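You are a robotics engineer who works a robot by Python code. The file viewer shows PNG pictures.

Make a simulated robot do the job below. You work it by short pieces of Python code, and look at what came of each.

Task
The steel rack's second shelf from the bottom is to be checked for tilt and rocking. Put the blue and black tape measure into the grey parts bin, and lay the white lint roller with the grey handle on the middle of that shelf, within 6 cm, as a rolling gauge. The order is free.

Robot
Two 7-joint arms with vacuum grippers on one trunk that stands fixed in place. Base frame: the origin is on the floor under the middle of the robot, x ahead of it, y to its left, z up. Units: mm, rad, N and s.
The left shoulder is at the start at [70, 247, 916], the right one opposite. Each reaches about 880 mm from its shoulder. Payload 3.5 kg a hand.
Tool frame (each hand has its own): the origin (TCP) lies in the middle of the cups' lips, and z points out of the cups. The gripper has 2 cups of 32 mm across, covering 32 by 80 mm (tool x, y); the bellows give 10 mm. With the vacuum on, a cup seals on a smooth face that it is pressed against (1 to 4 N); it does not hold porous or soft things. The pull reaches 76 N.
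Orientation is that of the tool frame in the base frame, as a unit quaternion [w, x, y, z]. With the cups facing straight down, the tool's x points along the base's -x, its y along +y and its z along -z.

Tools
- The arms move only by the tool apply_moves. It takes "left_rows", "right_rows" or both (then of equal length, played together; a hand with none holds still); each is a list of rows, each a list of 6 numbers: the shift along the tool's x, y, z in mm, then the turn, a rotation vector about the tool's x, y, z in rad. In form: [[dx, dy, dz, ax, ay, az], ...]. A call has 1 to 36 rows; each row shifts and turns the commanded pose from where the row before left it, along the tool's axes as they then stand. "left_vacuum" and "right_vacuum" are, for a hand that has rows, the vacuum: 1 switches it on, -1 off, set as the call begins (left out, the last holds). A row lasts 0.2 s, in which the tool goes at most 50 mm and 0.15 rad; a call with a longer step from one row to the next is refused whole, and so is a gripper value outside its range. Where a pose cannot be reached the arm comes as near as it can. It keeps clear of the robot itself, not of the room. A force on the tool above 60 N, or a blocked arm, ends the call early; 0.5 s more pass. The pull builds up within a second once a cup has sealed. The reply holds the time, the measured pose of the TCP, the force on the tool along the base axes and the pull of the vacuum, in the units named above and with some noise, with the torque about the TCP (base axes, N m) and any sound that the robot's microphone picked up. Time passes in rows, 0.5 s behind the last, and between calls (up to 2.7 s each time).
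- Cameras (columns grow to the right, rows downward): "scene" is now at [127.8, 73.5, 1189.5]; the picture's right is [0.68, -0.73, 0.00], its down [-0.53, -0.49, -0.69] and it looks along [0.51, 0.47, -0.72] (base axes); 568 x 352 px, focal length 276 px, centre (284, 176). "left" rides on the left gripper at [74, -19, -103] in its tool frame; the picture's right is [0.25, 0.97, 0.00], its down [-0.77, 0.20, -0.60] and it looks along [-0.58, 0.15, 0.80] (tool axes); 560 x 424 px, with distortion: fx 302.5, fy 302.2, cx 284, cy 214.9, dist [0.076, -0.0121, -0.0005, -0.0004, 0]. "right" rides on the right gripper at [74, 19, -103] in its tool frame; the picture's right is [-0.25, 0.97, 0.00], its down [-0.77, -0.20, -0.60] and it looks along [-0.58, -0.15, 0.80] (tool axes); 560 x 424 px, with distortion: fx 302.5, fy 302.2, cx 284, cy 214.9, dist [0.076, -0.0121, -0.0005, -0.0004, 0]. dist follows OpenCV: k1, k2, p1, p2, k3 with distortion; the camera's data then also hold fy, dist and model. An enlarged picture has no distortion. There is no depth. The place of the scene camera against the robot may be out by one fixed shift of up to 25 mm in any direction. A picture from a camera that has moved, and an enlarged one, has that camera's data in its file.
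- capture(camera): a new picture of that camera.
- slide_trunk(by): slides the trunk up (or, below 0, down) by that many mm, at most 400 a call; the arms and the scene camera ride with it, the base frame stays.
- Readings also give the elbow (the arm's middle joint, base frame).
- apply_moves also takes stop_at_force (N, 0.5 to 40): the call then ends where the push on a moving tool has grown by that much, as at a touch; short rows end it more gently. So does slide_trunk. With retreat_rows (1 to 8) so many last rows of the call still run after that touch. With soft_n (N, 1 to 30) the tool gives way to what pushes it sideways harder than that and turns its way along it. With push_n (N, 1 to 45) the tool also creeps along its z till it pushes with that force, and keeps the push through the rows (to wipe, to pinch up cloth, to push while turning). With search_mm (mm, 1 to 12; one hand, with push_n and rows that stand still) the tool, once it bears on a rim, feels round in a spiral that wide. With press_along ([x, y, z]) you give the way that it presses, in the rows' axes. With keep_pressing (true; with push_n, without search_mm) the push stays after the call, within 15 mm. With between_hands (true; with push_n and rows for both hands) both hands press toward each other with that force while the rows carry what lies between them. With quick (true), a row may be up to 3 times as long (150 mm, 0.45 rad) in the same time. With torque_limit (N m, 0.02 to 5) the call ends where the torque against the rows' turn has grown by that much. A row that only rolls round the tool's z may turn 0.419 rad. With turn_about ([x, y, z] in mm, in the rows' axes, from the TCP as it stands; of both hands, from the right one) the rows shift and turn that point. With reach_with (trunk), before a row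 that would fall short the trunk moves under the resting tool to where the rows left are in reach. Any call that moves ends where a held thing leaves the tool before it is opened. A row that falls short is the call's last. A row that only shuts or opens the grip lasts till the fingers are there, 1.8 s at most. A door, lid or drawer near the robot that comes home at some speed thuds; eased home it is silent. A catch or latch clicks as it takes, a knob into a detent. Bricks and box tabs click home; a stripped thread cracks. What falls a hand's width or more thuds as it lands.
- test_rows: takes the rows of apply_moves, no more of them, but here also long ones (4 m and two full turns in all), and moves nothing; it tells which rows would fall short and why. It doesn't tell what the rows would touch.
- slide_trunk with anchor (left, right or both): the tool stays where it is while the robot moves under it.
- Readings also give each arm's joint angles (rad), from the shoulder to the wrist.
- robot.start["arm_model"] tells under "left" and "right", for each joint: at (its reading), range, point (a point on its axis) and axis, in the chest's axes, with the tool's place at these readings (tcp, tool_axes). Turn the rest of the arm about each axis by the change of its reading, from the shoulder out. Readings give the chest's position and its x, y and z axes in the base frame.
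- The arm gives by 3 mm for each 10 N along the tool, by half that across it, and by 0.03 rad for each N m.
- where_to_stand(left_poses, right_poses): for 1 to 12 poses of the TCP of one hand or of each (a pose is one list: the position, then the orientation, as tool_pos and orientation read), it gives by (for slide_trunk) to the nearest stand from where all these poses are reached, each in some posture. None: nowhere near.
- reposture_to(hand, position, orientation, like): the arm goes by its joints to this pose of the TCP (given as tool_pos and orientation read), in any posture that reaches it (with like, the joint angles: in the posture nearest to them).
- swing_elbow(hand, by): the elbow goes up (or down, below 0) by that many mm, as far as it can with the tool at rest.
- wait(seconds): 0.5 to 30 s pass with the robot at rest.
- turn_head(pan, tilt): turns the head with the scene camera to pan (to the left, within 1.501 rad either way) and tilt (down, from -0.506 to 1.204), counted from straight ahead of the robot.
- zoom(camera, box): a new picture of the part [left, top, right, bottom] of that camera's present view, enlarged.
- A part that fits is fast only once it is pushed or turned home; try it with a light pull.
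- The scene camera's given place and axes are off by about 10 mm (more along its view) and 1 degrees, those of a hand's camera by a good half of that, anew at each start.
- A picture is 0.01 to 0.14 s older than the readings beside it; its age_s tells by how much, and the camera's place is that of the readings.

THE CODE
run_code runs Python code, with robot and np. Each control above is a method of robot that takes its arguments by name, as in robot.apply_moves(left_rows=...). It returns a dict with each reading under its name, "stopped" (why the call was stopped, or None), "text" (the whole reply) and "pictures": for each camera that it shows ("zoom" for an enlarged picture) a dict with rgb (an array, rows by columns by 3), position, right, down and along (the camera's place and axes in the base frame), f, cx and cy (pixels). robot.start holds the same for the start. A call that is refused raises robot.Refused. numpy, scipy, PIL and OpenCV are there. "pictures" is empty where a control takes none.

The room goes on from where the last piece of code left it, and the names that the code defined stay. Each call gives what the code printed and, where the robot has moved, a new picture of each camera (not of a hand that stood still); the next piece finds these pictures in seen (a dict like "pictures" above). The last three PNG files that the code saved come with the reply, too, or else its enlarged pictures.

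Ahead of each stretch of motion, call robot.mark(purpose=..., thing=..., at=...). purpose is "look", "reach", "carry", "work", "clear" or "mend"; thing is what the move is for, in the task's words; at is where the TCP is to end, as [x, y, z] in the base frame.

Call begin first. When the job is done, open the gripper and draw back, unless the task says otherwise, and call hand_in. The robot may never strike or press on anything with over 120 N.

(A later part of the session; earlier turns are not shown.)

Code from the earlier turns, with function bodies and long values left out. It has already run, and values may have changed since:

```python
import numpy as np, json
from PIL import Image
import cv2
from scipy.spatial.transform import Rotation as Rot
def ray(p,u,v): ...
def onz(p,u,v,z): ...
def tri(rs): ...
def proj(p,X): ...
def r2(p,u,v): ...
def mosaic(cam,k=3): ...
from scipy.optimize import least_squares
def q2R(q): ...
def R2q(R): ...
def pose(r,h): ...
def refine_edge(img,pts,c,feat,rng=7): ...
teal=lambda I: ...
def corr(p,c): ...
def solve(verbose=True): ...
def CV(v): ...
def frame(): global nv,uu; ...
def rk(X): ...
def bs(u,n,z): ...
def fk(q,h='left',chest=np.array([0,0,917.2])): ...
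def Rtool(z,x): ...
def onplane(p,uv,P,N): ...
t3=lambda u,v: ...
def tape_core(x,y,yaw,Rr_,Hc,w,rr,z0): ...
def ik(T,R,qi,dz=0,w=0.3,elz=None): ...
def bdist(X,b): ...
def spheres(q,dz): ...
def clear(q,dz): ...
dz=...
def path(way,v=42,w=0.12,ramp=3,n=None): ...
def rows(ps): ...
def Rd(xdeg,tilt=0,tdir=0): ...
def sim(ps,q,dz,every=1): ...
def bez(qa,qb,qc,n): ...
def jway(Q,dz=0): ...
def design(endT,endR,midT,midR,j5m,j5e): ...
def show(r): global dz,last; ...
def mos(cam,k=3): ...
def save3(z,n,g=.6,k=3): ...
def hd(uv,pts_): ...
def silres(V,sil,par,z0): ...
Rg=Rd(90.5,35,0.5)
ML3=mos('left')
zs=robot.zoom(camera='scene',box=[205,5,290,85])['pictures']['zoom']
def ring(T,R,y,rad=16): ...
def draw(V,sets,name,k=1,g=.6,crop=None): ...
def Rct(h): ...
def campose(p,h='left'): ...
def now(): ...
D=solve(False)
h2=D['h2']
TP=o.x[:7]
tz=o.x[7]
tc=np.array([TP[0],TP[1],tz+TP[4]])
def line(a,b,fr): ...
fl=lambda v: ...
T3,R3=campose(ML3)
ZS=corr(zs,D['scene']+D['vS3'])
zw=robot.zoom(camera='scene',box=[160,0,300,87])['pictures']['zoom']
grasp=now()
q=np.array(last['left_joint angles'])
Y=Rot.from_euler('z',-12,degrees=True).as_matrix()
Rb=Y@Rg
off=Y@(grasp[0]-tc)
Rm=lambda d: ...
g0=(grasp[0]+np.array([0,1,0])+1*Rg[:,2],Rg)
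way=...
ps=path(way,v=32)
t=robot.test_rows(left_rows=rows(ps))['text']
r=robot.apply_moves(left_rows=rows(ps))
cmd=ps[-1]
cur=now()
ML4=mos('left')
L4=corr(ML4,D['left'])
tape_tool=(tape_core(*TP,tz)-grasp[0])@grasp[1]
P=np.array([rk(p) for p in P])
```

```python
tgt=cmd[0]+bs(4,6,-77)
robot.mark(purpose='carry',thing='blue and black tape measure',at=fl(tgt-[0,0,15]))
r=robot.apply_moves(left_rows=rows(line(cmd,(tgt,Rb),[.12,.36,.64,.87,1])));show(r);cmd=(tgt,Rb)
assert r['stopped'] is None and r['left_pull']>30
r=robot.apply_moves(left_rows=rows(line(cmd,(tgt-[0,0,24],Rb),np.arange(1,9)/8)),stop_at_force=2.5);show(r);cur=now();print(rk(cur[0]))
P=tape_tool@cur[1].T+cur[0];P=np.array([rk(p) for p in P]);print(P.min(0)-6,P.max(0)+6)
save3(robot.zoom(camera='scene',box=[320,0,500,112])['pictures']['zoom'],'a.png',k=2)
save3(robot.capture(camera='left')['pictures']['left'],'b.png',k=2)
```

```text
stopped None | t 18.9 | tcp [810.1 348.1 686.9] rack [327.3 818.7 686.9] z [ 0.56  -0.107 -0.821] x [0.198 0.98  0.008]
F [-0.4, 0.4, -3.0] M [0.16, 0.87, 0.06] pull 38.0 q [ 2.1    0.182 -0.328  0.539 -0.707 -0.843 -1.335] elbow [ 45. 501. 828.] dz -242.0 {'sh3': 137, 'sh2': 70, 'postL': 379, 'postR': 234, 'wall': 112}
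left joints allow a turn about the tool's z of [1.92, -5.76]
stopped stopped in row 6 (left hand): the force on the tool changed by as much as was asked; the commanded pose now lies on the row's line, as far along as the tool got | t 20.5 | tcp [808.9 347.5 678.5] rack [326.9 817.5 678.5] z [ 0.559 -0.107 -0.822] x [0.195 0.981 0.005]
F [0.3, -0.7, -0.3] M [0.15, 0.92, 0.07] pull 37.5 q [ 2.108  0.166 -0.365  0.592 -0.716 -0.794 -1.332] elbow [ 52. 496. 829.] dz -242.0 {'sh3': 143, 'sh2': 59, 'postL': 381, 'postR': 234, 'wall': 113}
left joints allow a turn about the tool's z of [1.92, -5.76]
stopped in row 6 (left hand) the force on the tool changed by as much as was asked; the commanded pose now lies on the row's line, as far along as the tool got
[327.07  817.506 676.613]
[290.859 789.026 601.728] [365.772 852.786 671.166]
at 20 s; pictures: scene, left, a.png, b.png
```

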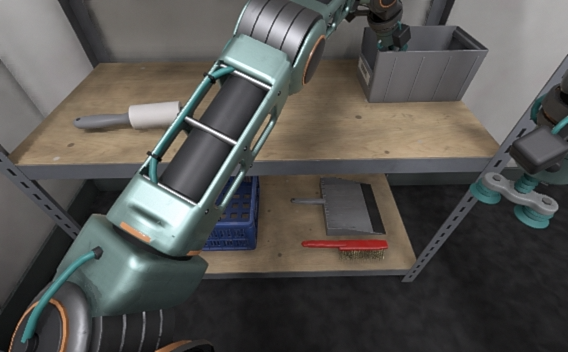

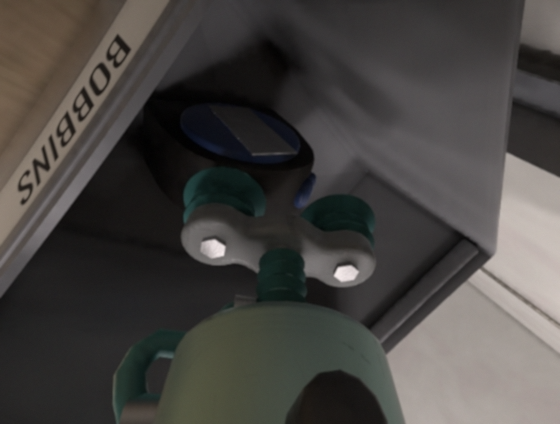

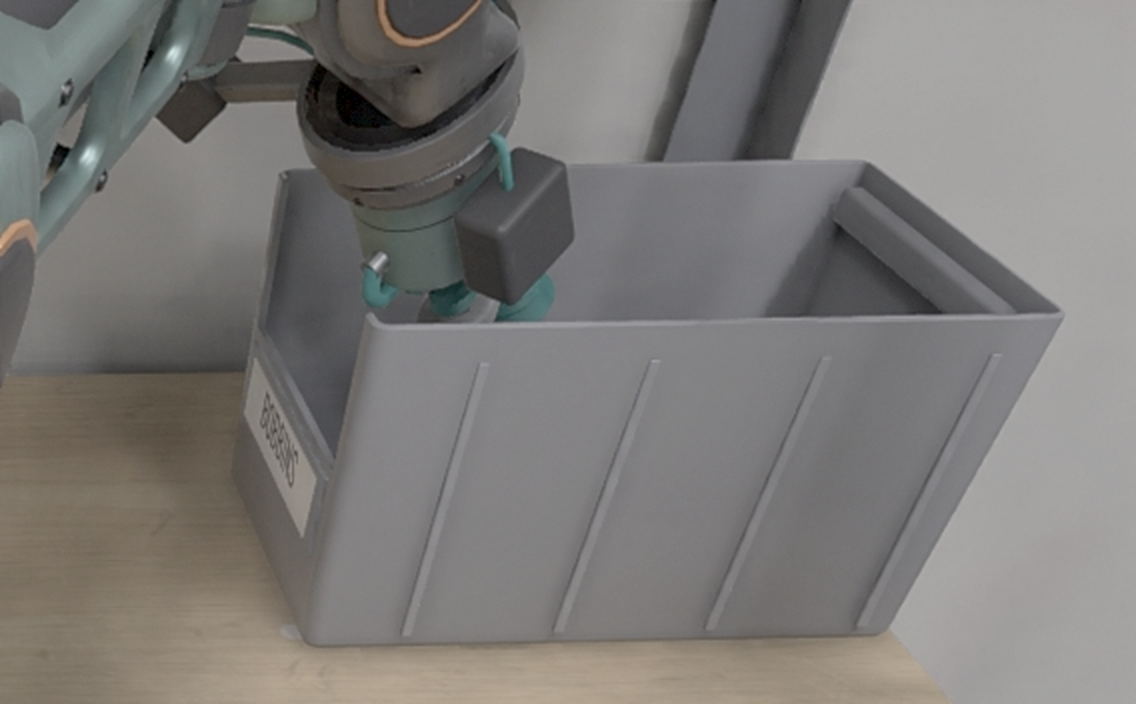

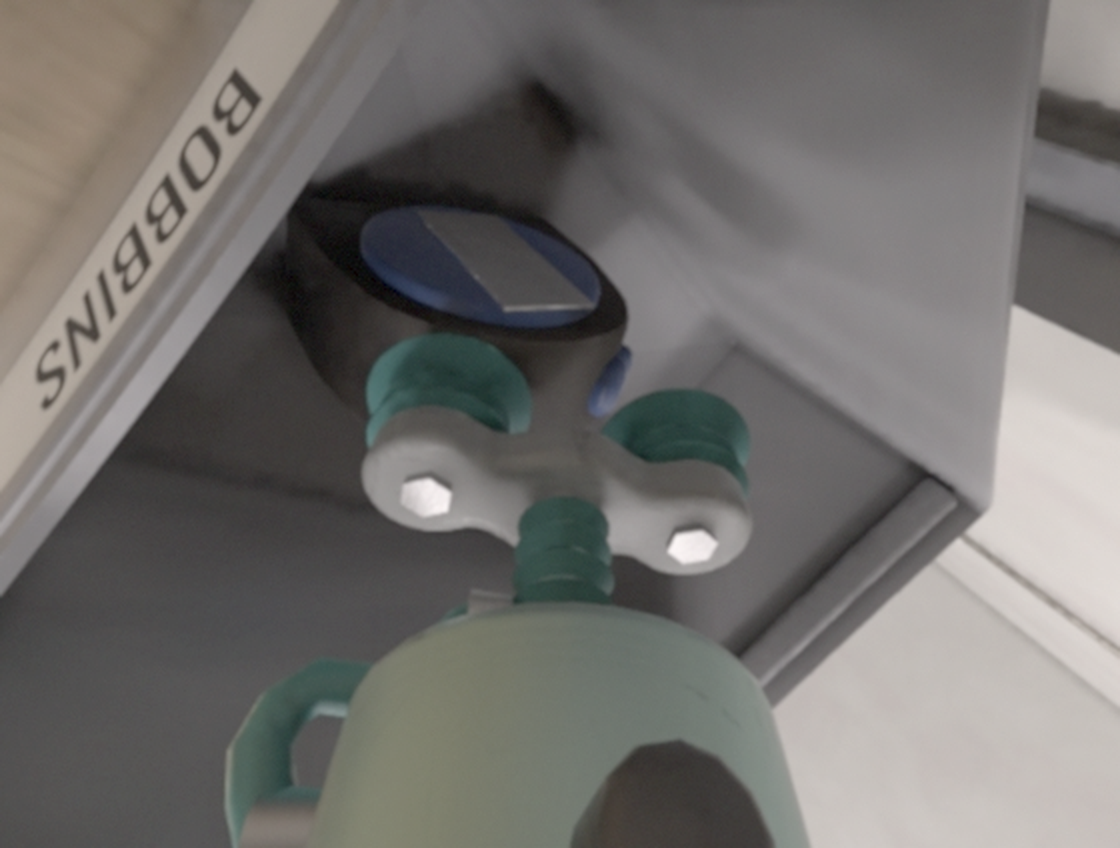

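```python
rs={'L':[(1129,181),(1210,119),(1288,62),(1173,254),(1252,195),(1331,134),(1297,64),(1332,120),(1131,205),(1160,245)],
    'S1':[(500,544),(611,531),(508,596),(617,585),(622,560)],
    'S2':[(393,317),(538,305),(403,388),(549,376),(386,335),(556,355)],
    'L2':[(1180,838),(1060,952),(1283,937),(1150,1046),(1195,831),(1287,915)]}
def cyl(p):
    c=np.array(p[:3]);ax=np.array([np.cos(p[3])*np.cos(p[4]),np.sin(p[3])*np.cos(p[4]),np.sin(p[4])]);e1=np.cross([0,0,1],ax);e1/=np.linalg.norm(e1);e2=np.cross(ax,e1)
    t=np.linspace(0,2*np.pi,90,endpoint=False);rg=p[5]*(np.outer(np.cos(t),e1)+np.outer(np.sin(t),e2))
    return np.r_[c+rg+ax*p[6]/2,c+rg-ax*p[6]/2],ax
def cres(p,obs):
    P,_=cyl(p);return np.concatenate([hd(proj(V,P),np.array(l,float))*((p[:3]-V['position'])@V['along'])/V['f'] for V,l in obs])
robs=[(CV(v),l) for v,l in rs.items()]
o=least_squares(cres,[311,617,623,-.63,0,25,103],args=(robs,));RP=o.x;print(RP,rk(RP[:3]),np.round(o.fun,1))
rax=cyl(RP)[1];print('hole along',(D['phole']-RP[:3])@rax, 'tip',(onz(CV('S1'),370,587,RP[2])-RP[:3])@rax)
save3(robot.zoom(camera='scene',box=[60,80,200,160])['pictures']['zoom'],'a.png',k=2)
Rr_=Rd(np.degrees(RP[3])+90)
Tr=RP[:3]+[0,0,RP[5]]-4*rax
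c0=(cur[0],Rb)
way=[c0,(c0[0]+bs(-10,-3,30),Rb),(c0[0]+bs(-65,-12,78),Rb),(bs(120,770,765),Rd(72,24,-8)),(bs(-100,695,750),Rd(60,7,0)),(Tr+[0,0,60],Rr_)]
ps=path(way);print(len(ps),robot.test_rows(left_rows=rows(ps+[(Tr,Rr_),(Tr+[0,0,40],Rr_),(bs(35,760,690),Rd(45)),(bs(35,760,648),Rd(45))]))['text']);sim(ps,np.array(last['left_joint angles']),dz,2)
```

```text
[314.681 616.369 624.369  -0.651  -0.003  25.316 101.028] [-212.827  658.513  624.369] [-0.1  0.4 -0.5  0.4 -1.2 -1.3 -0.   0.8  1.6 -0.9  0.5 -0.1 -1.2  0.3
 -0.3 -0.2 -0.2  0.9 -0.  -0.5 -0.4  0.2  0.1  0.3  0.8  0.2  0.5]
hole along -157.7262168482174 tip -170.44446740352083
19 every row is in reach
0 [327. 818. 677.] [ 2.1   0.17 -0.36  0.59 -0.72 -0.79 -1.33] 0.0 el [ 49. 498. 829.] j5 [166. 727. 846.] [145, 58, 380, 234, 113]
2 [318. 815. 705.] [ 2.15  0.18 -0.34  0.58 -0.73 -0.84 -1.33] 0.0 el [ 40. 496. 841.] j5 [156. 724. 870.] [121, 86, 379, 238, 115]
4 [263. 806. 754.] [ 2.32  0.19 -0.45  0.76 -0.82 -0.82 -1.34] 0.0 el [ 11. 475. 893.] j5 [102. 715. 921.] [70, 135, 374, 272, 124]
6 [186. 789. 768.] [ 2.47  0.19 -0.6   0.96 -0.93 -0.83 -1.44] 0.0 el [-16. 450. 932.] j5 [ 39. 701. 949.] [42, 152, 368, 323, 136]
8 [108. 766. 764.] [ 2.56  0.16 -0.77  1.13 -1.04 -0.88 -1.59] 0.0 el [-31. 428. 955.] j5 [-16. 685. 962.] [29, 152, 366, 373, 149]
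10 [ 31. 740. 763.] [ 2.62  0.13 -0.93  1.27 -1.13 -0.94 -1.75] 0.0 el [-42. 409. 971.] j5 [-71. 666. 972.] [20, 153, 338, 428, 166]
12 [-46. 714. 759.] [ 2.66  0.12 -1.11  1.38 -1.2  -0.99 -1.94] 0.0 el [-50. 397. 980.] j5 [-126.  644.  976.] [14, 152, 282, 460, 183]
14 [-122.  688.  744.] [ 2.65  0.12 -1.31  1.49 -1.25 -1.   -2.19] 0.0 el [-53. 398. 980.] j5 [-180.  622.  969.] [18, 140, 225, 463, 199]
16 [-190.  666.  720.] [ 2.59  0.15 -1.49  1.57 -1.26 -0.97 -2.47] 0.0 el [-54. 414. 971.] j5 [-226.  606.  952.] [32, 117, 177, 460, 212]
18 [-217.  658.  710.] [ 2.56  0.18 -1.55  1.6  -1.26 -0.96 -2.58] 0.0 el [-56. 424. 965.] j5 [-243.  600.  944.] [39, 107, 159, 459, 217]
at 20 s; pictures: scene, a.png
```

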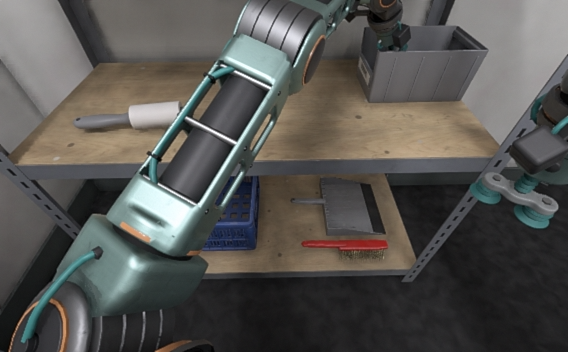

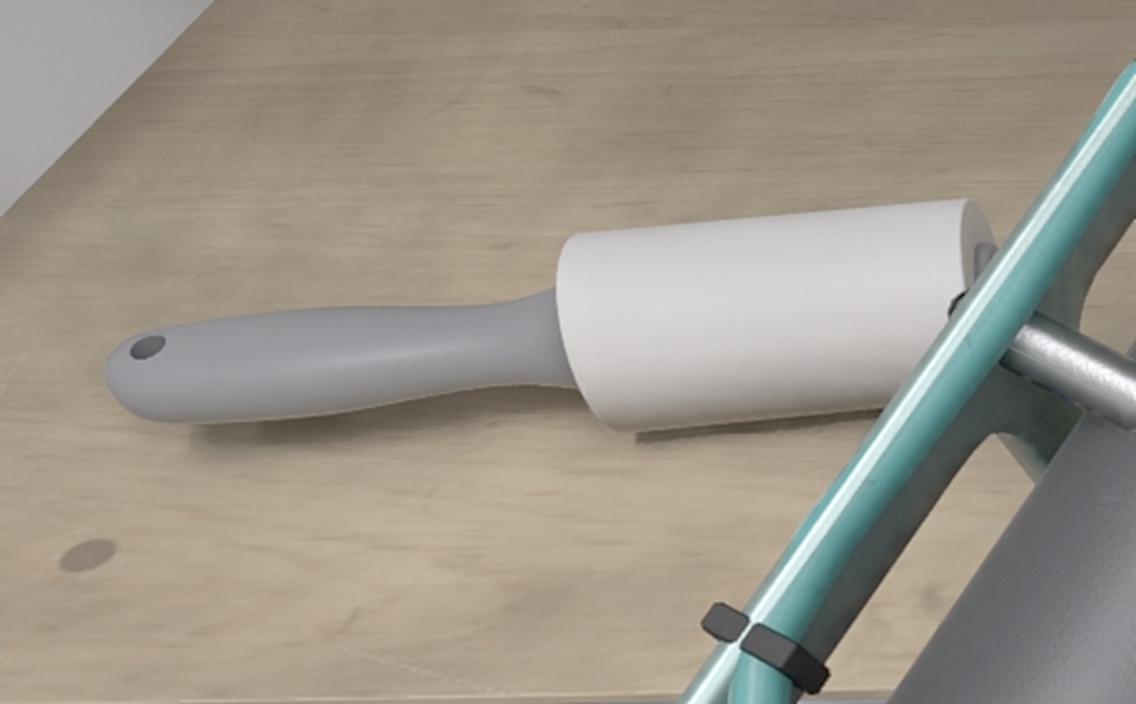

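```python
Rx=Rd(76,31,-11)
way=[c0,(c0[0]+bs(-14,-5,26),Rb),(c0[0]+bs(-70,-13,52),Rb),(bs(170,790,728),Rx)]
ps=path(way,v=34,ramp=2.2);t=robot.test_rows(left_rows=rows(ps))['text'];print(t);assert 'every row' in t
robot.mark(purpose='clear',thing='blue and black tape measure',at=fl(ps[-1][0]))
r=robot.apply_moves(left_rows=[[0]*6],left_vacuum=-1);show(r)
assert r['left_pull']<3
r=robot.apply_moves(left_rows=rows(ps));show(r);cmd=ps[-1];cur=now();print(rk(cur[0]),rk(cmd[0]),Rot.from_matrix(cur[1]@cmd[1].T).as_rotvec())
save3(robot.capture(camera='left')['pictures']['left'],'b.png',k=2)
```

```text
every row is in reach
stopped None | t 21.2 | tcp [811.8 348.9 677.3] rack [327.9 820.5 677.3] z [ 0.558 -0.108 -0.823] x [0.196 0.981 0.004]
F [-0.7, 0.6, 0.2] M [-0.03, -0.03, -0.03] pull 0.0 q [ 2.087  0.178 -0.337  0.548 -0.705 -0.826 -1.333] elbow [ 48. 502. 825.] dz -242.0 {'sh3': 146, 'sh2': 59, 'postL': 380, 'postR': 234, 'wall': 111}
left_mean force [-0.17, -0.01, -0.1]
right_mean force [0.06, 0.31, 0.06]
left joints allow a turn about the tool's z of [1.92, -5.76]
stopped None | t 23.1 | tcp [682.2 439.1 729.2] rack [172.5 792.7 729.2] z [ 0.51  -0.094 -0.855] x [0.235 0.971 0.034]
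F [-0.7, -0.3, 0.4] M [0.04, 0.04, 0.03] pull 0.0 q [ 2.454  0.141 -0.705  1.112 -0.946 -0.663 -1.517] elbow [ -4. 446. 931.] dz -242.0 {'sh3': 65, 'sh2': 113, 'postL': 374, 'postR': 337, 'wall': 134}
left joints allow a turn about the tool's z of [1.745, -6.109]
[172.657 793.886 729.126] [170. 790. 728.] [ 0.005 -0.003 -0.001]
at 23 s; pictures: scene, left, b.png
```

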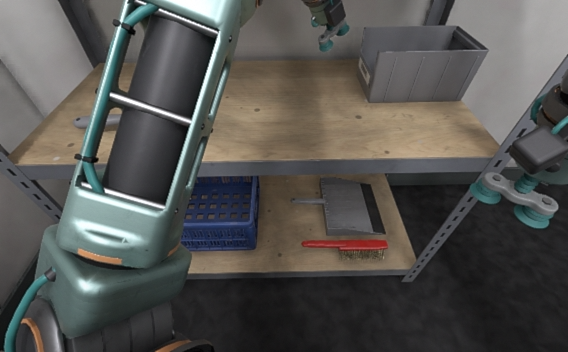

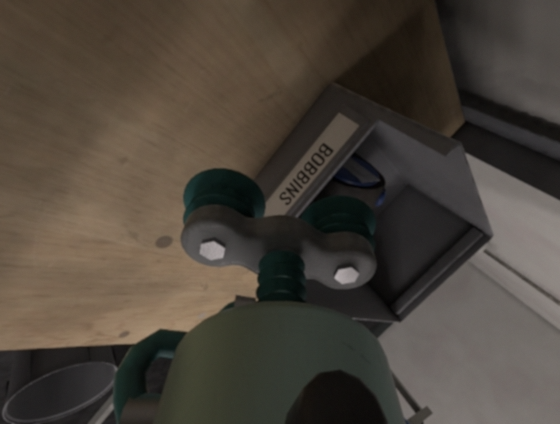

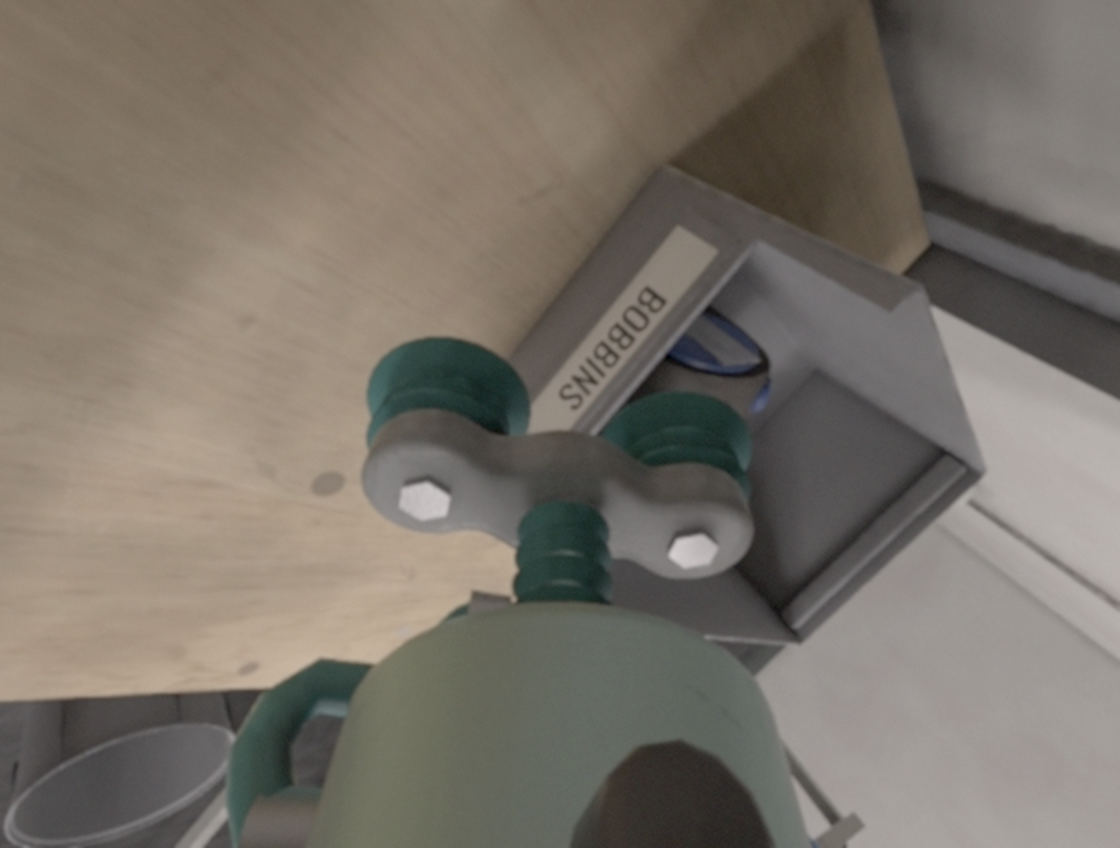

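```python
way=[cur,(bs(-40,720,716),Rd(63,13,-8)),(Tr+[0,0,45],Rr_)]
ps=path(way);t=robot.test_rows(left_rows=rows(ps+[(Tr,Rr_)]))['text'];print(t);assert 'every row' in t
sim(ps,np.array(last['left_joint angles']),dz,3)
robot.mark(purpose='reach',thing='white lint roller with the grey handle',at=fl(Tr))
r=robot.apply_moves(left_rows=rows(ps));show(r);cmd=ps[-1];cur=now();print(rk(cur[0]),rk(cmd[0]),Rot.from_matrix(cur[1]@cmd[1].T).as_rotvec())
ML5=mos('left');L5=corr(ML5,D['left'])
draw(L5,[(cyl(RP)[0],(0,255,0)),(ring(Tr,Rr_,24),(255,0,0)),(ring(Tr,Rr_,-24),(255,0,0))],'b.png',1,g=.8)
```

```text
every row is in reach
0 [173. 794. 729.] [ 2.45  0.15 -0.7   1.1  -0.95 -0.67 -1.51] 0.0 el [ -5. 447. 930.] j5 [ 28. 702. 919.] [66, 112, 373, 337, 132]
3 [111. 773. 726.] [ 2.52  0.14 -0.82  1.23 -1.03 -0.71 -1.64] 0.0 el [-17. 431. 947.] j5 [-18. 688. 928.] [52, 112, 372, 374, 144]
6 [ -4. 733. 719.] [ 2.59  0.11 -1.06  1.43 -1.14 -0.81 -1.93] 0.0 el [-30. 411. 966.] j5 [-98. 658. 938.] [39, 110, 312, 437, 169]
9 [-118.  693.  708.] [ 2.59  0.12 -1.32  1.57 -1.2  -0.89 -2.28] 0.0 el [-40. 410. 970.] j5 [-177.  626.  938.] [40, 102, 229, 447, 194]
12 [-209.  661.  696.] [ 2.54  0.17 -1.53  1.64 -1.22 -0.92 -2.6 ] 0.0 el [-49. 427. 961.] j5 [-235.  602.  932.] [47, 93, 167, 452, 215]
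13 [-217.  658.  695.] [ 2.54  0.17 -1.55  1.64 -1.22 -0.92 -2.63] 0.0 el [-50. 429. 960.] j5 [-240.  600.  932.] [48, 92, 162, 452, 217]
stopped None | t 26.2 | tcp [308.7 616.7 700.8] rack [-217.3  654.5  700.8] z [ 0.001 -0.002 -1.   ] x [ 0.601  0.799 -0.001]
F [0.0, -0.7, 0.4] M [-0.03, 0.01, -0.02] pull 0.1 q [ 2.548  0.166 -1.559  1.642 -1.227 -0.935 -2.618] elbow [-49. 425. 964.] dz -242.0 {'sh3': 44, 'sh2': 98, 'postL': 160, 'postR': 454, 'wall': 221}
left joints allow a turn about the tool's z of [0.349, -6.109]
[-217.469  653.946  699.779] [-216.792  657.98   694.699] [-0.003 -0.     0.007]
at 26 s; pictures: scene, left, b.png
```

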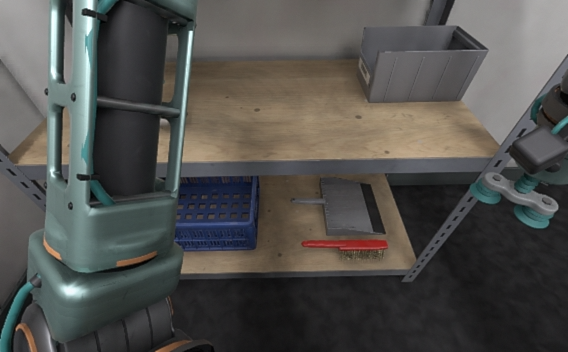

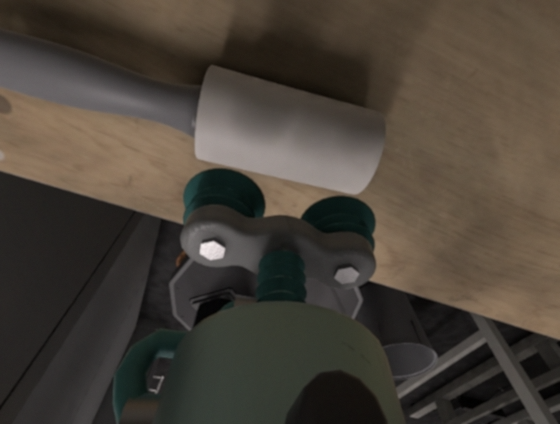

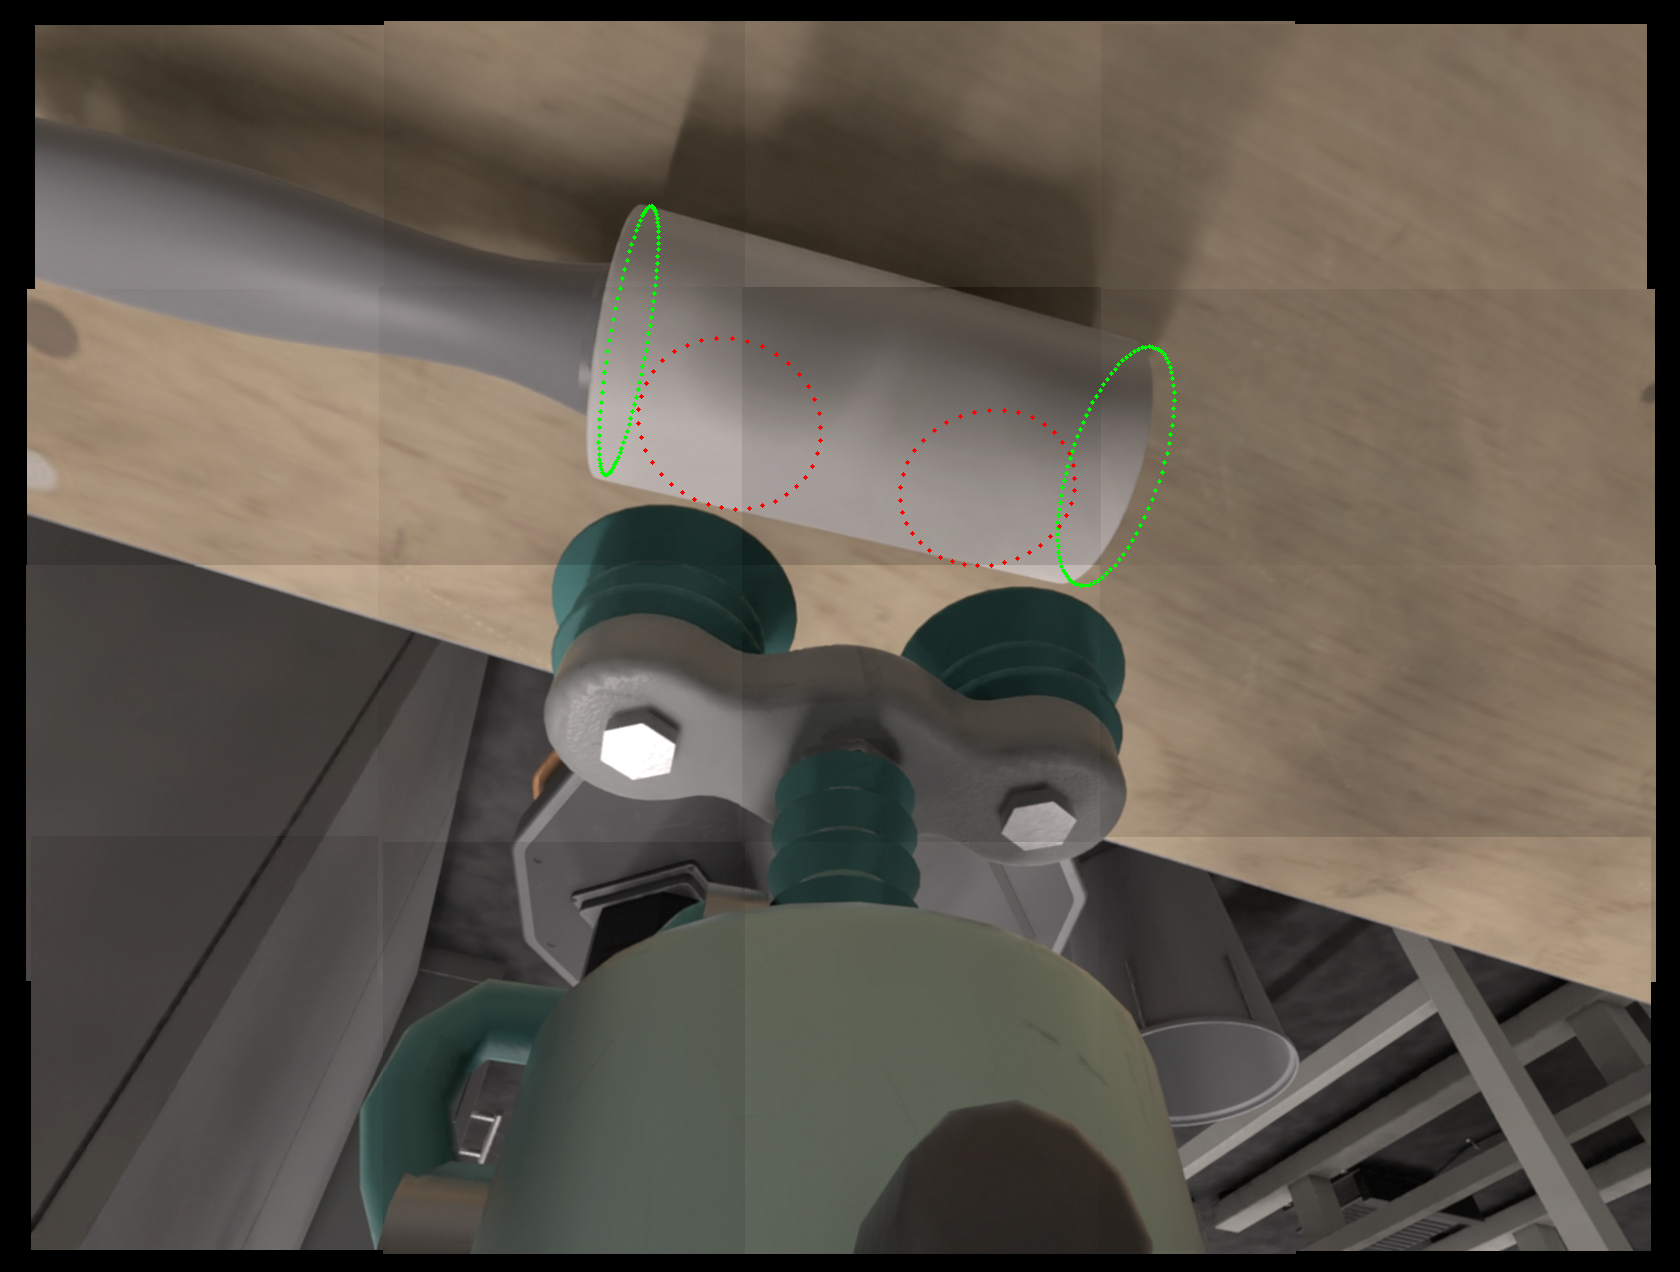

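```python
Tr=RP[:3]+[0,0,RP[5]]-5*rax
r=robot.apply_moves(left_rows=rows(line(cur,(Tr+[0,0,15],Rr_),[.3,.72,1])));show(r)
cur=now();print(Rr_.T@(Tr-cur[0]))
e=(Tr-cur[0])*[1,1,0]*0.7
h=cur[0][2]-Tr[2]
ps=[cur]+[(cur[0]+e*min(1,(i+1)/2)-[0,0,d],cur[1]) for i,d in enumerate([h*.35,h*.7,h-1,h+1,h+3,h+5,h+7,h+9,h+11])]
r=robot.apply_moves(left_rows=rows(ps),left_vacuum=1,stop_at_force=3.5);show(r)
cur=now();print(cur[0],Rr_.T@(cur[0]-Tr))
save3(robot.capture(camera='left')['pictures']['left'],'b.png',g=.8,k=2)
```

```text
stopped None | t 27.1 | tcp [310.1 620.2 661.4] rack [-218.8  658.   661.4] z [-0.007  0.005 -1.   ] x [ 0.609  0.793 -0.   ]
F [0.8, 0.2, 0.1] M [0.02, 0.01, 0.01] pull 0.1 q [ 2.459  0.173 -1.557  1.709 -1.189 -0.833 -2.698] elbow [-35. 445. 944.] dz -242.0 {'sh3': 67, 'sh2': 59, 'postL': 169, 'postR': 435, 'wall': 217}
left joints allow a turn about the tool's z of [0.349, -6.109]
[ 0.559 -0.535 11.804]
stopped stopped in row 7 (left hand): the force on the tool changed by as much as was asked; the commanded pose now lies on the row's line, as far along as the tool got | t 29.0 | tcp [310.  619.3 649.1] rack [-218.2  657.3  649.1] z [-0.006  0.004 -1.   ] x [ 0.604  0.797 -0.001]
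F [0.6, 0.1, 0.4] M [0.01, -0.01, 0.01] pull 0.2 q [ 2.435  0.176 -1.552  1.73  -1.176 -0.799 -2.719] elbow [-32. 450. 936.] dz -242.0 {'sh3': 73, 'sh2': 47, 'postL': 171, 'postR': 431, 'wall': 217}
left joints allow a turn about the tool's z of [0.349, -6.109]
stopped in row 7 (left hand) the force on the tool changed by as much as was asked; the commanded pose now lies on the row's line, as far along as the tool got
[311.258 619.59  647.712] [0.488 0.324 1.99 ]
at 29 s; pictures: scene, left, b.png
```

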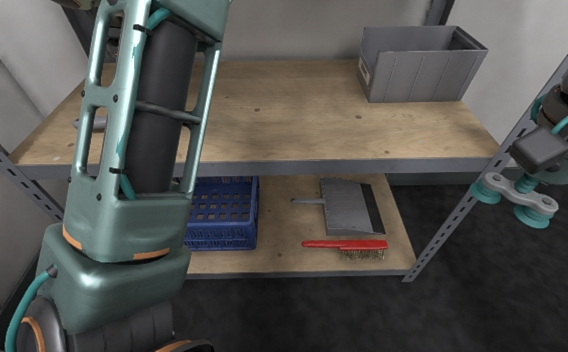

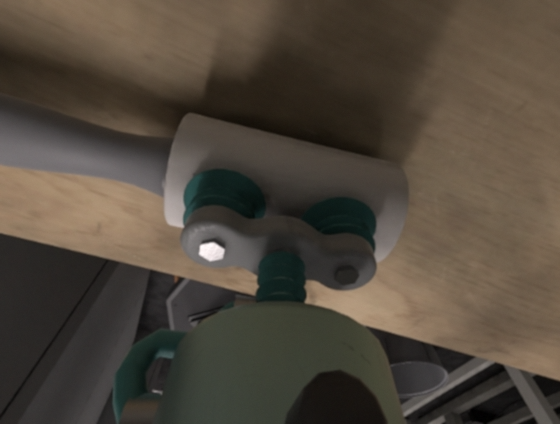

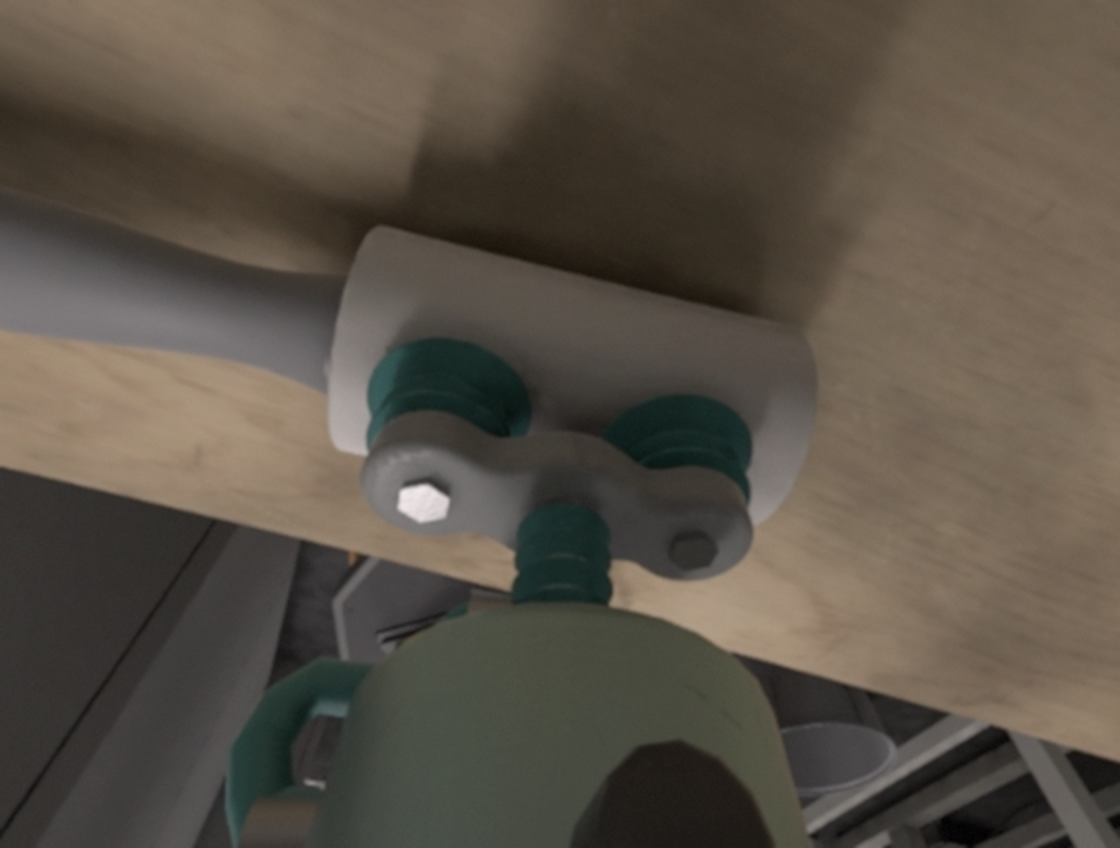

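```python
robot.mark(purpose='reach',thing='white lint roller with the grey handle',at=fl(Tr-[0,0,6]))
r=robot.apply_moves(left_rows=[[0,0,1.5,0,0,0],[0,0,1.5,0,0,0],[0,0,1.2,0,0,0],[0,0,.8,0,0,0],[0]*6,[0]*6],left_vacuum=1,stop_at_force=12);show(r)
cur=now();print(cur[0],Rr_.T@(cur[0]-Tr))
save3(robot.zoom(camera='left',box=[140,90,440,310])['pictures']['zoom'],'b.png',k=2)
```

```text
stopped None | t 30.4 | tcp [309.4 620.2 644.2] rack [-219.3  657.5  644.2] z [-0.007  0.005 -1.   ] x [ 0.609  0.793 -0.   ]
F [0.8, -0.5, 4.6] M [0.01, 0.05, 0.01] pull 0.0 q [ 2.424  0.178 -1.552  1.74  -1.171 -0.785 -2.733] elbow [-30. 454. 935.] dz -241.9 {'sh3': 74, 'sh2': 41, 'postL': 171, 'postR': 429, 'wall': 217}
left_mean force [0.6, -0.26, 3.57]
right_mean force [0.0, 0.04, -0.07]
left joints allow a turn about the tool's z of [0.349, -6.109]
[311.077 618.705 643.552] [-0.326  0.718  6.151]
at 30 s; pictures: scene, left, b.png
```

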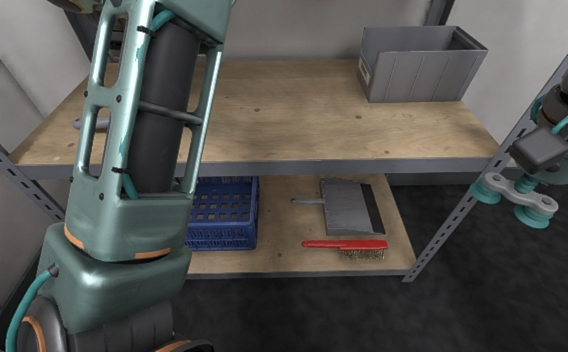

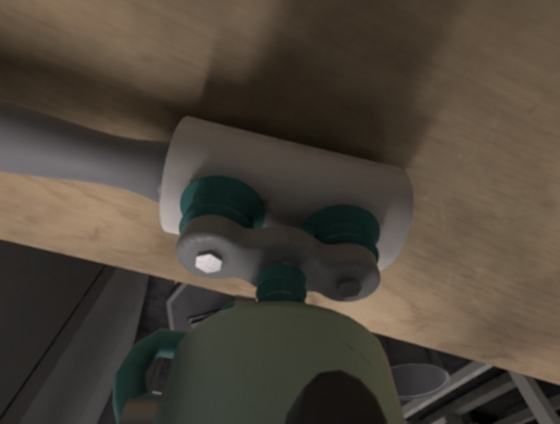

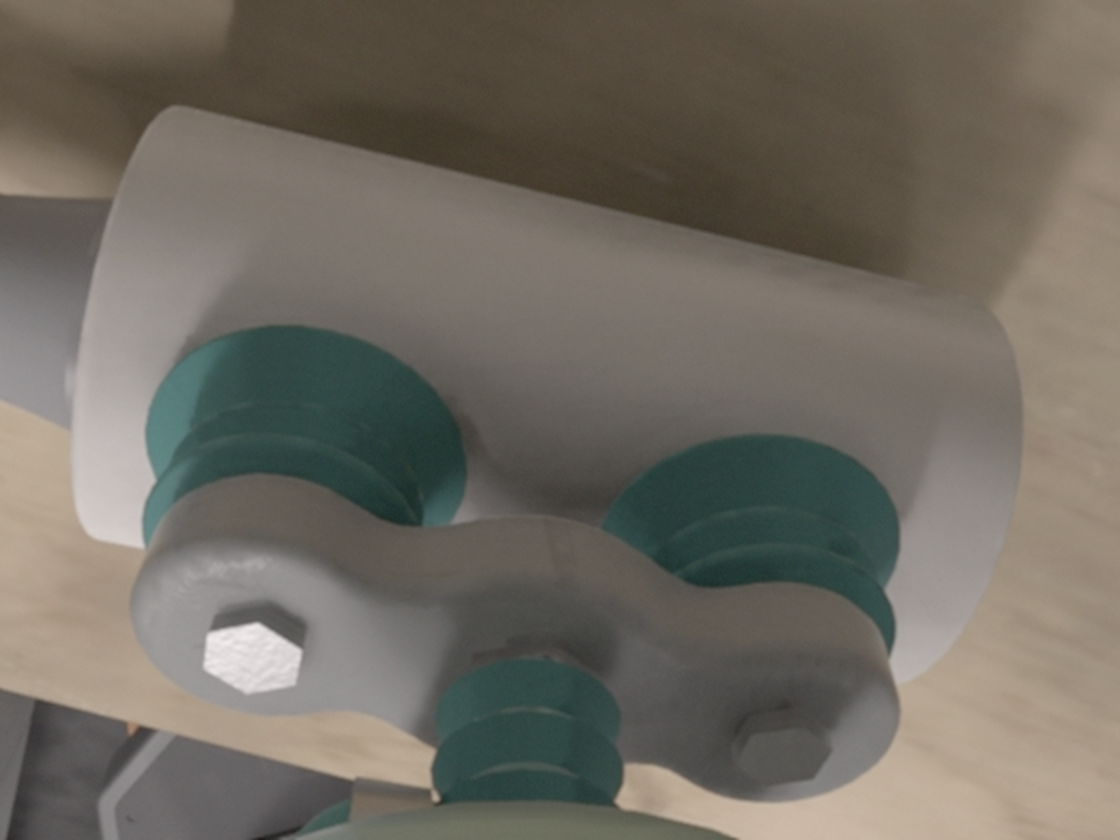

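```python
r=robot.apply_moves(left_rows=[[0,0,2.5,0,0,0],[0,0,2.5,0,0,0],[0,0,2,0,0,0],[0,0,1.2,0,0,0],[0]*6,[0]*6],left_vacuum=1,stop_at_force=20);show(r)
cur=now();print(cur[0],Rr_.T@(cur[0]-Tr))
zl=robot.zoom(camera='left',box=[140,90,440,310])['pictures']['zoom'];save3(zl,'b.png',k=2)
```

```text
stopped None | t 31.8 | tcp [310.7 619.6 640. ] rack [-217.9  658.   640. ] z [-0.004  0.007 -1.   ] x [0.606 0.796 0.004]
F [-0.6, 1.3, 12.8] M [-0.04, 0.01, 0.0] pull 0.1 q [ 2.414  0.18  -1.546  1.747 -1.166 -0.771 -2.738] elbow [-30. 455. 932.] dz -241.4 {'sh3': 75, 'sh2': 36, 'postL': 173, 'postR': 427, 'wall': 216}
left_mean force [-0.49, 1.0, 12.48]
right_mean force [0.06, 0.03, -0.18]
left joints allow a turn about the tool's z of [0.349, -6.109]
[311.553 619.667 639.252] [ 0.728  0.513 10.451]
at 32 s; pictures: scene, left, b.png
```

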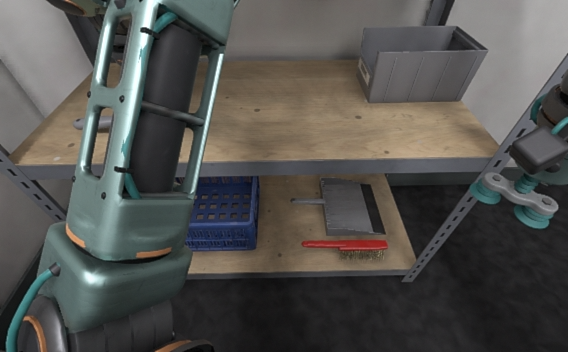

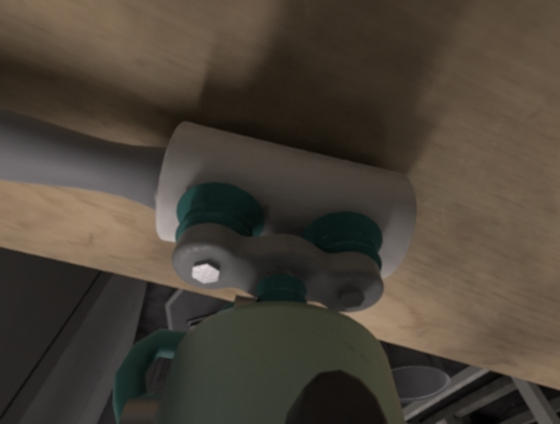

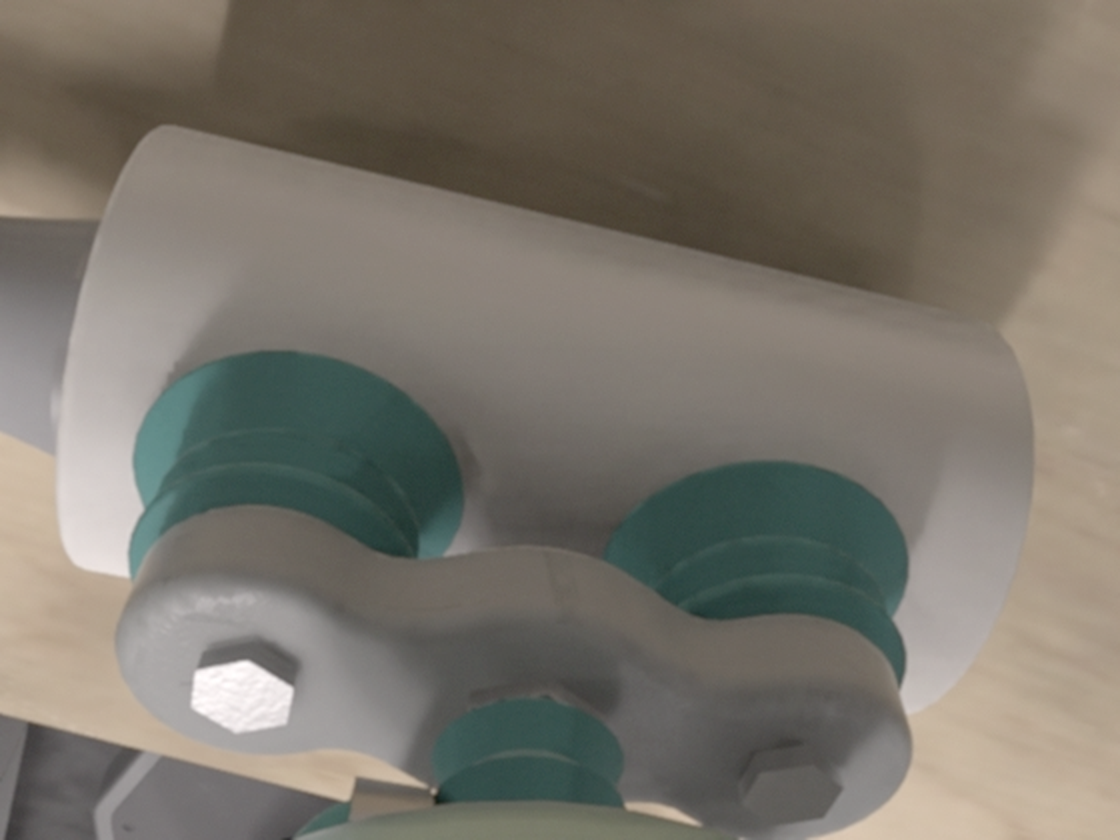

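```python
ML6=mos('left');L6=corr(ML6,D['left'])
T,R=cur
ZL=corr(zl,D['left'])
big=cv2.resize(zl['rgb'],None,fx=2,fy=2,interpolation=cv2.INTER_CUBIC)
lp={-24:refine_edge(big,[(134,462),(150,410),(200,368),(280,351),(360,368),(430,415),(463,490)],np.array([298,470.]),teal,5)/2,
    24:refine_edge(big,[(612,545),(650,498),(710,468),(770,461),(840,476),(890,515),(907,565)],np.array([760,570.]),teal,5)/2}
def rr(p):
    out=[]
    for y,P in lp.items():
        c=T+R@[p[0],y+p[1],p[2]]
        out+=[np.linalg.norm(onplane(ZL,uv,c,R[:,2])-c)-16 for uv in P]
    return np.r_[out,p[0]*2,p[1]*.3]
o=least_squares(rr,[0,0,-8]);print('cups',o.x,np.round(o.fun,1),'lip z',(T+R@o.x)[2]);cupz=o.x
e6=np.array([(200,133),(400,179),(650,238),(900,300),(970,318),(90,570),(120,576),(57,490),(75,340),(110,200),(1033,450),(1015,570),(975,660),(915,711)])/2
e5=[(660,210),(900,276),(1100,333),(620,484),(830,531),(1040,578),(587,440),(605,285),(1153,400),(1125,505)]
o=least_squares(lambda p:np.r_[cres(p,[(ZL,e6),(L5,e5)]),3*(p[2]+p[5]-(T+R@cupz)[2]),100*p[4]],RP);print(o.x,np.round(o.fun,1),'in tool',R.T@(o.x[:3]-T),R.T@cyl(o.x)[1]);RP2=o.x
draw(ZL,[(cyl(RP2)[0],(0,255,0)),(ring(T+R@cupz,R,24),(255,0,0)),(ring(T+R@cupz,R,-24),(255,0,0))],'b.png',2)
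```

```text
cups [  0.012   0.136 -10.074] [ 0.2  0.   0.   0.1  0.1  0.2  0.4  0.3  0.2 -0.1 -0.2 -0.2 -0.1  0.2
  0.   0. ] lip z 649.3243974480074
[311.413 616.195 624.367  -0.642  -0.003  25.311  98.871] [-1.2 -1.1 -1.  -1.3 -1.5  1.9  2.  -0.2 -1.  -0.9 -0.6  0.   0.8  1.4
  2.6  2.4  1.7 -1.1 -1.1 -1.1  0.7  1.6  0.3 -0.9  1.1 -0.3] in tool [-2.871  2.087 14.867] [ 0.01   1.    -0.003]
at 32 s; pictures: b.png
```

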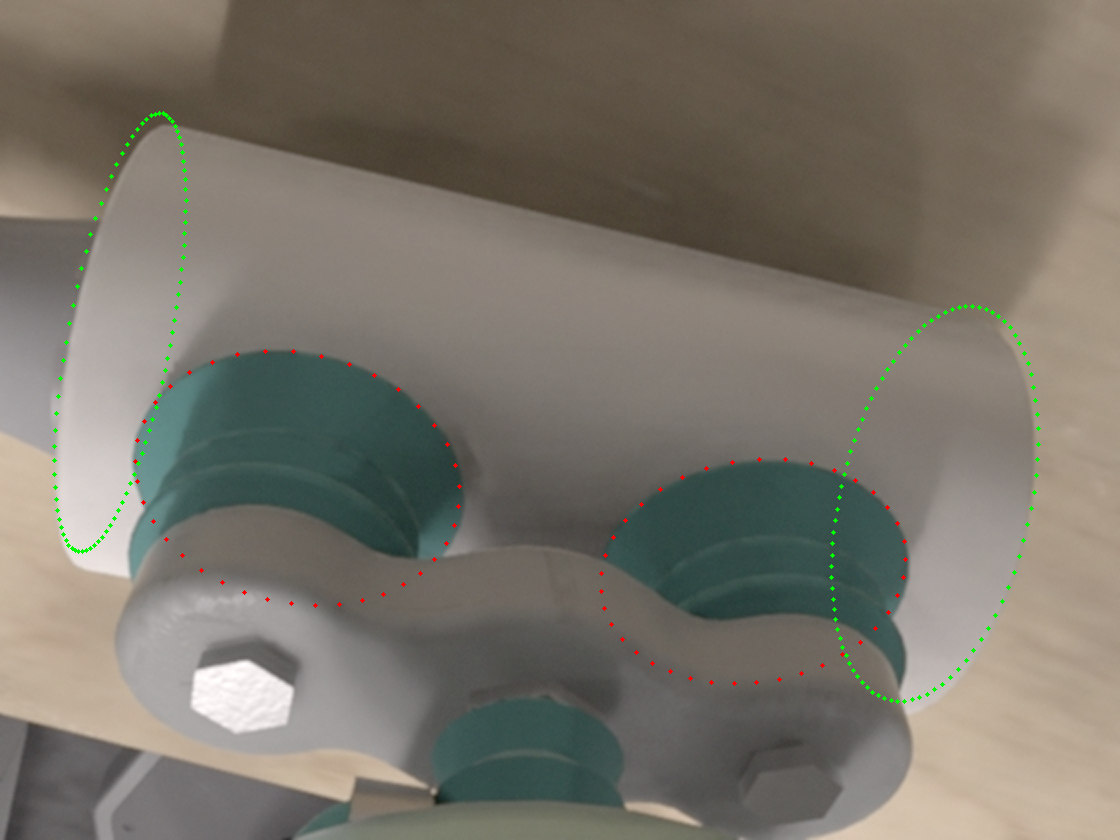

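```python
lz=(T+R@cupz)[2]
for nm,ob in(('now',[(ZL,e6)]),('before',[(L5,e5)])):
    o=least_squares(lambda p:np.r_[cres(p,ob),3*(p[2]+p[5]-lz),1000*p[4]],RP);print(nm,o.x,np.round(o.fun,1),'in tool',R.T@(o.x[:3]-T),R.T@cyl(o.x)[1])
o=least_squares(lambda p:np.r_[cres(p,[(ZL,e6),(L5,e5)]),1000*p[4]],RP);print('free',o.x,np.round(o.fun,1),'in tool',R.T@(o.x[:3]-T))
save3(robot.zoom(camera='scene',box=[60,80,200,160])['pictures']['zoom'],'a.png',k=2)
# shelf texture check between the two hand views
def ortho(V,z,c,half=130,res=.33):
    g=np.arange(-half,half,res);U,N=np.meshgrid(g,-g);X=c[None,None]*[1,1,0]+U[...,None]*uu+N[...,None]*nv+[0,0,z]
    uv=proj(V,X.reshape(-1,3)).reshape(*U.shape,2).astype(np.float32)-.5
    return cv2.remap(V['rgb'],uv[...,0],uv[...,1],cv2.INTER_LINEAR)
Image.fromarray(np.hstack([ortho(L5,h2,RP[:3]),ortho(L6,h2,RP[:3])])).save('c.png')
```

```text
now [310.183 613.735 623.164  -0.644  -0.     26.161  99.537] [-0.1  0.1  0.2 -0.1 -0.2  0.   0.1  0.  -0.3  0.2 -0.1  0.   0.2 -0.2
  0.  -0. ] in tool [-5.574  2.611 16.062] [ 0.008  1.    -0.006]
before [311.615 617.726 623.535  -0.645  -0.     25.79   99.156] [ 0.1  0.1 -0.3  0.2  0.  -0.2 -0.2  0.2  0.3 -0.3  0.  -0. ] in tool [-1.533  1.323 15.707] [ 0.007  1.    -0.006]
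free [313.241 621.116 633.811  -0.645  -0.     23.894  91.498] [-0.7 -0.5 -0.3 -0.5 -0.6  0.2  0.3 -1.  -1.4 -1.  -0.7 -0.5 -0.2 -0.3
  1.1  1.1  0.7  0.2 -0.  -0.2  1.4  2.1  1.2  0.5 -0. ] in tool [2.166 0.496 5.442]
at 32 s; pictures: a.png, c.png
```

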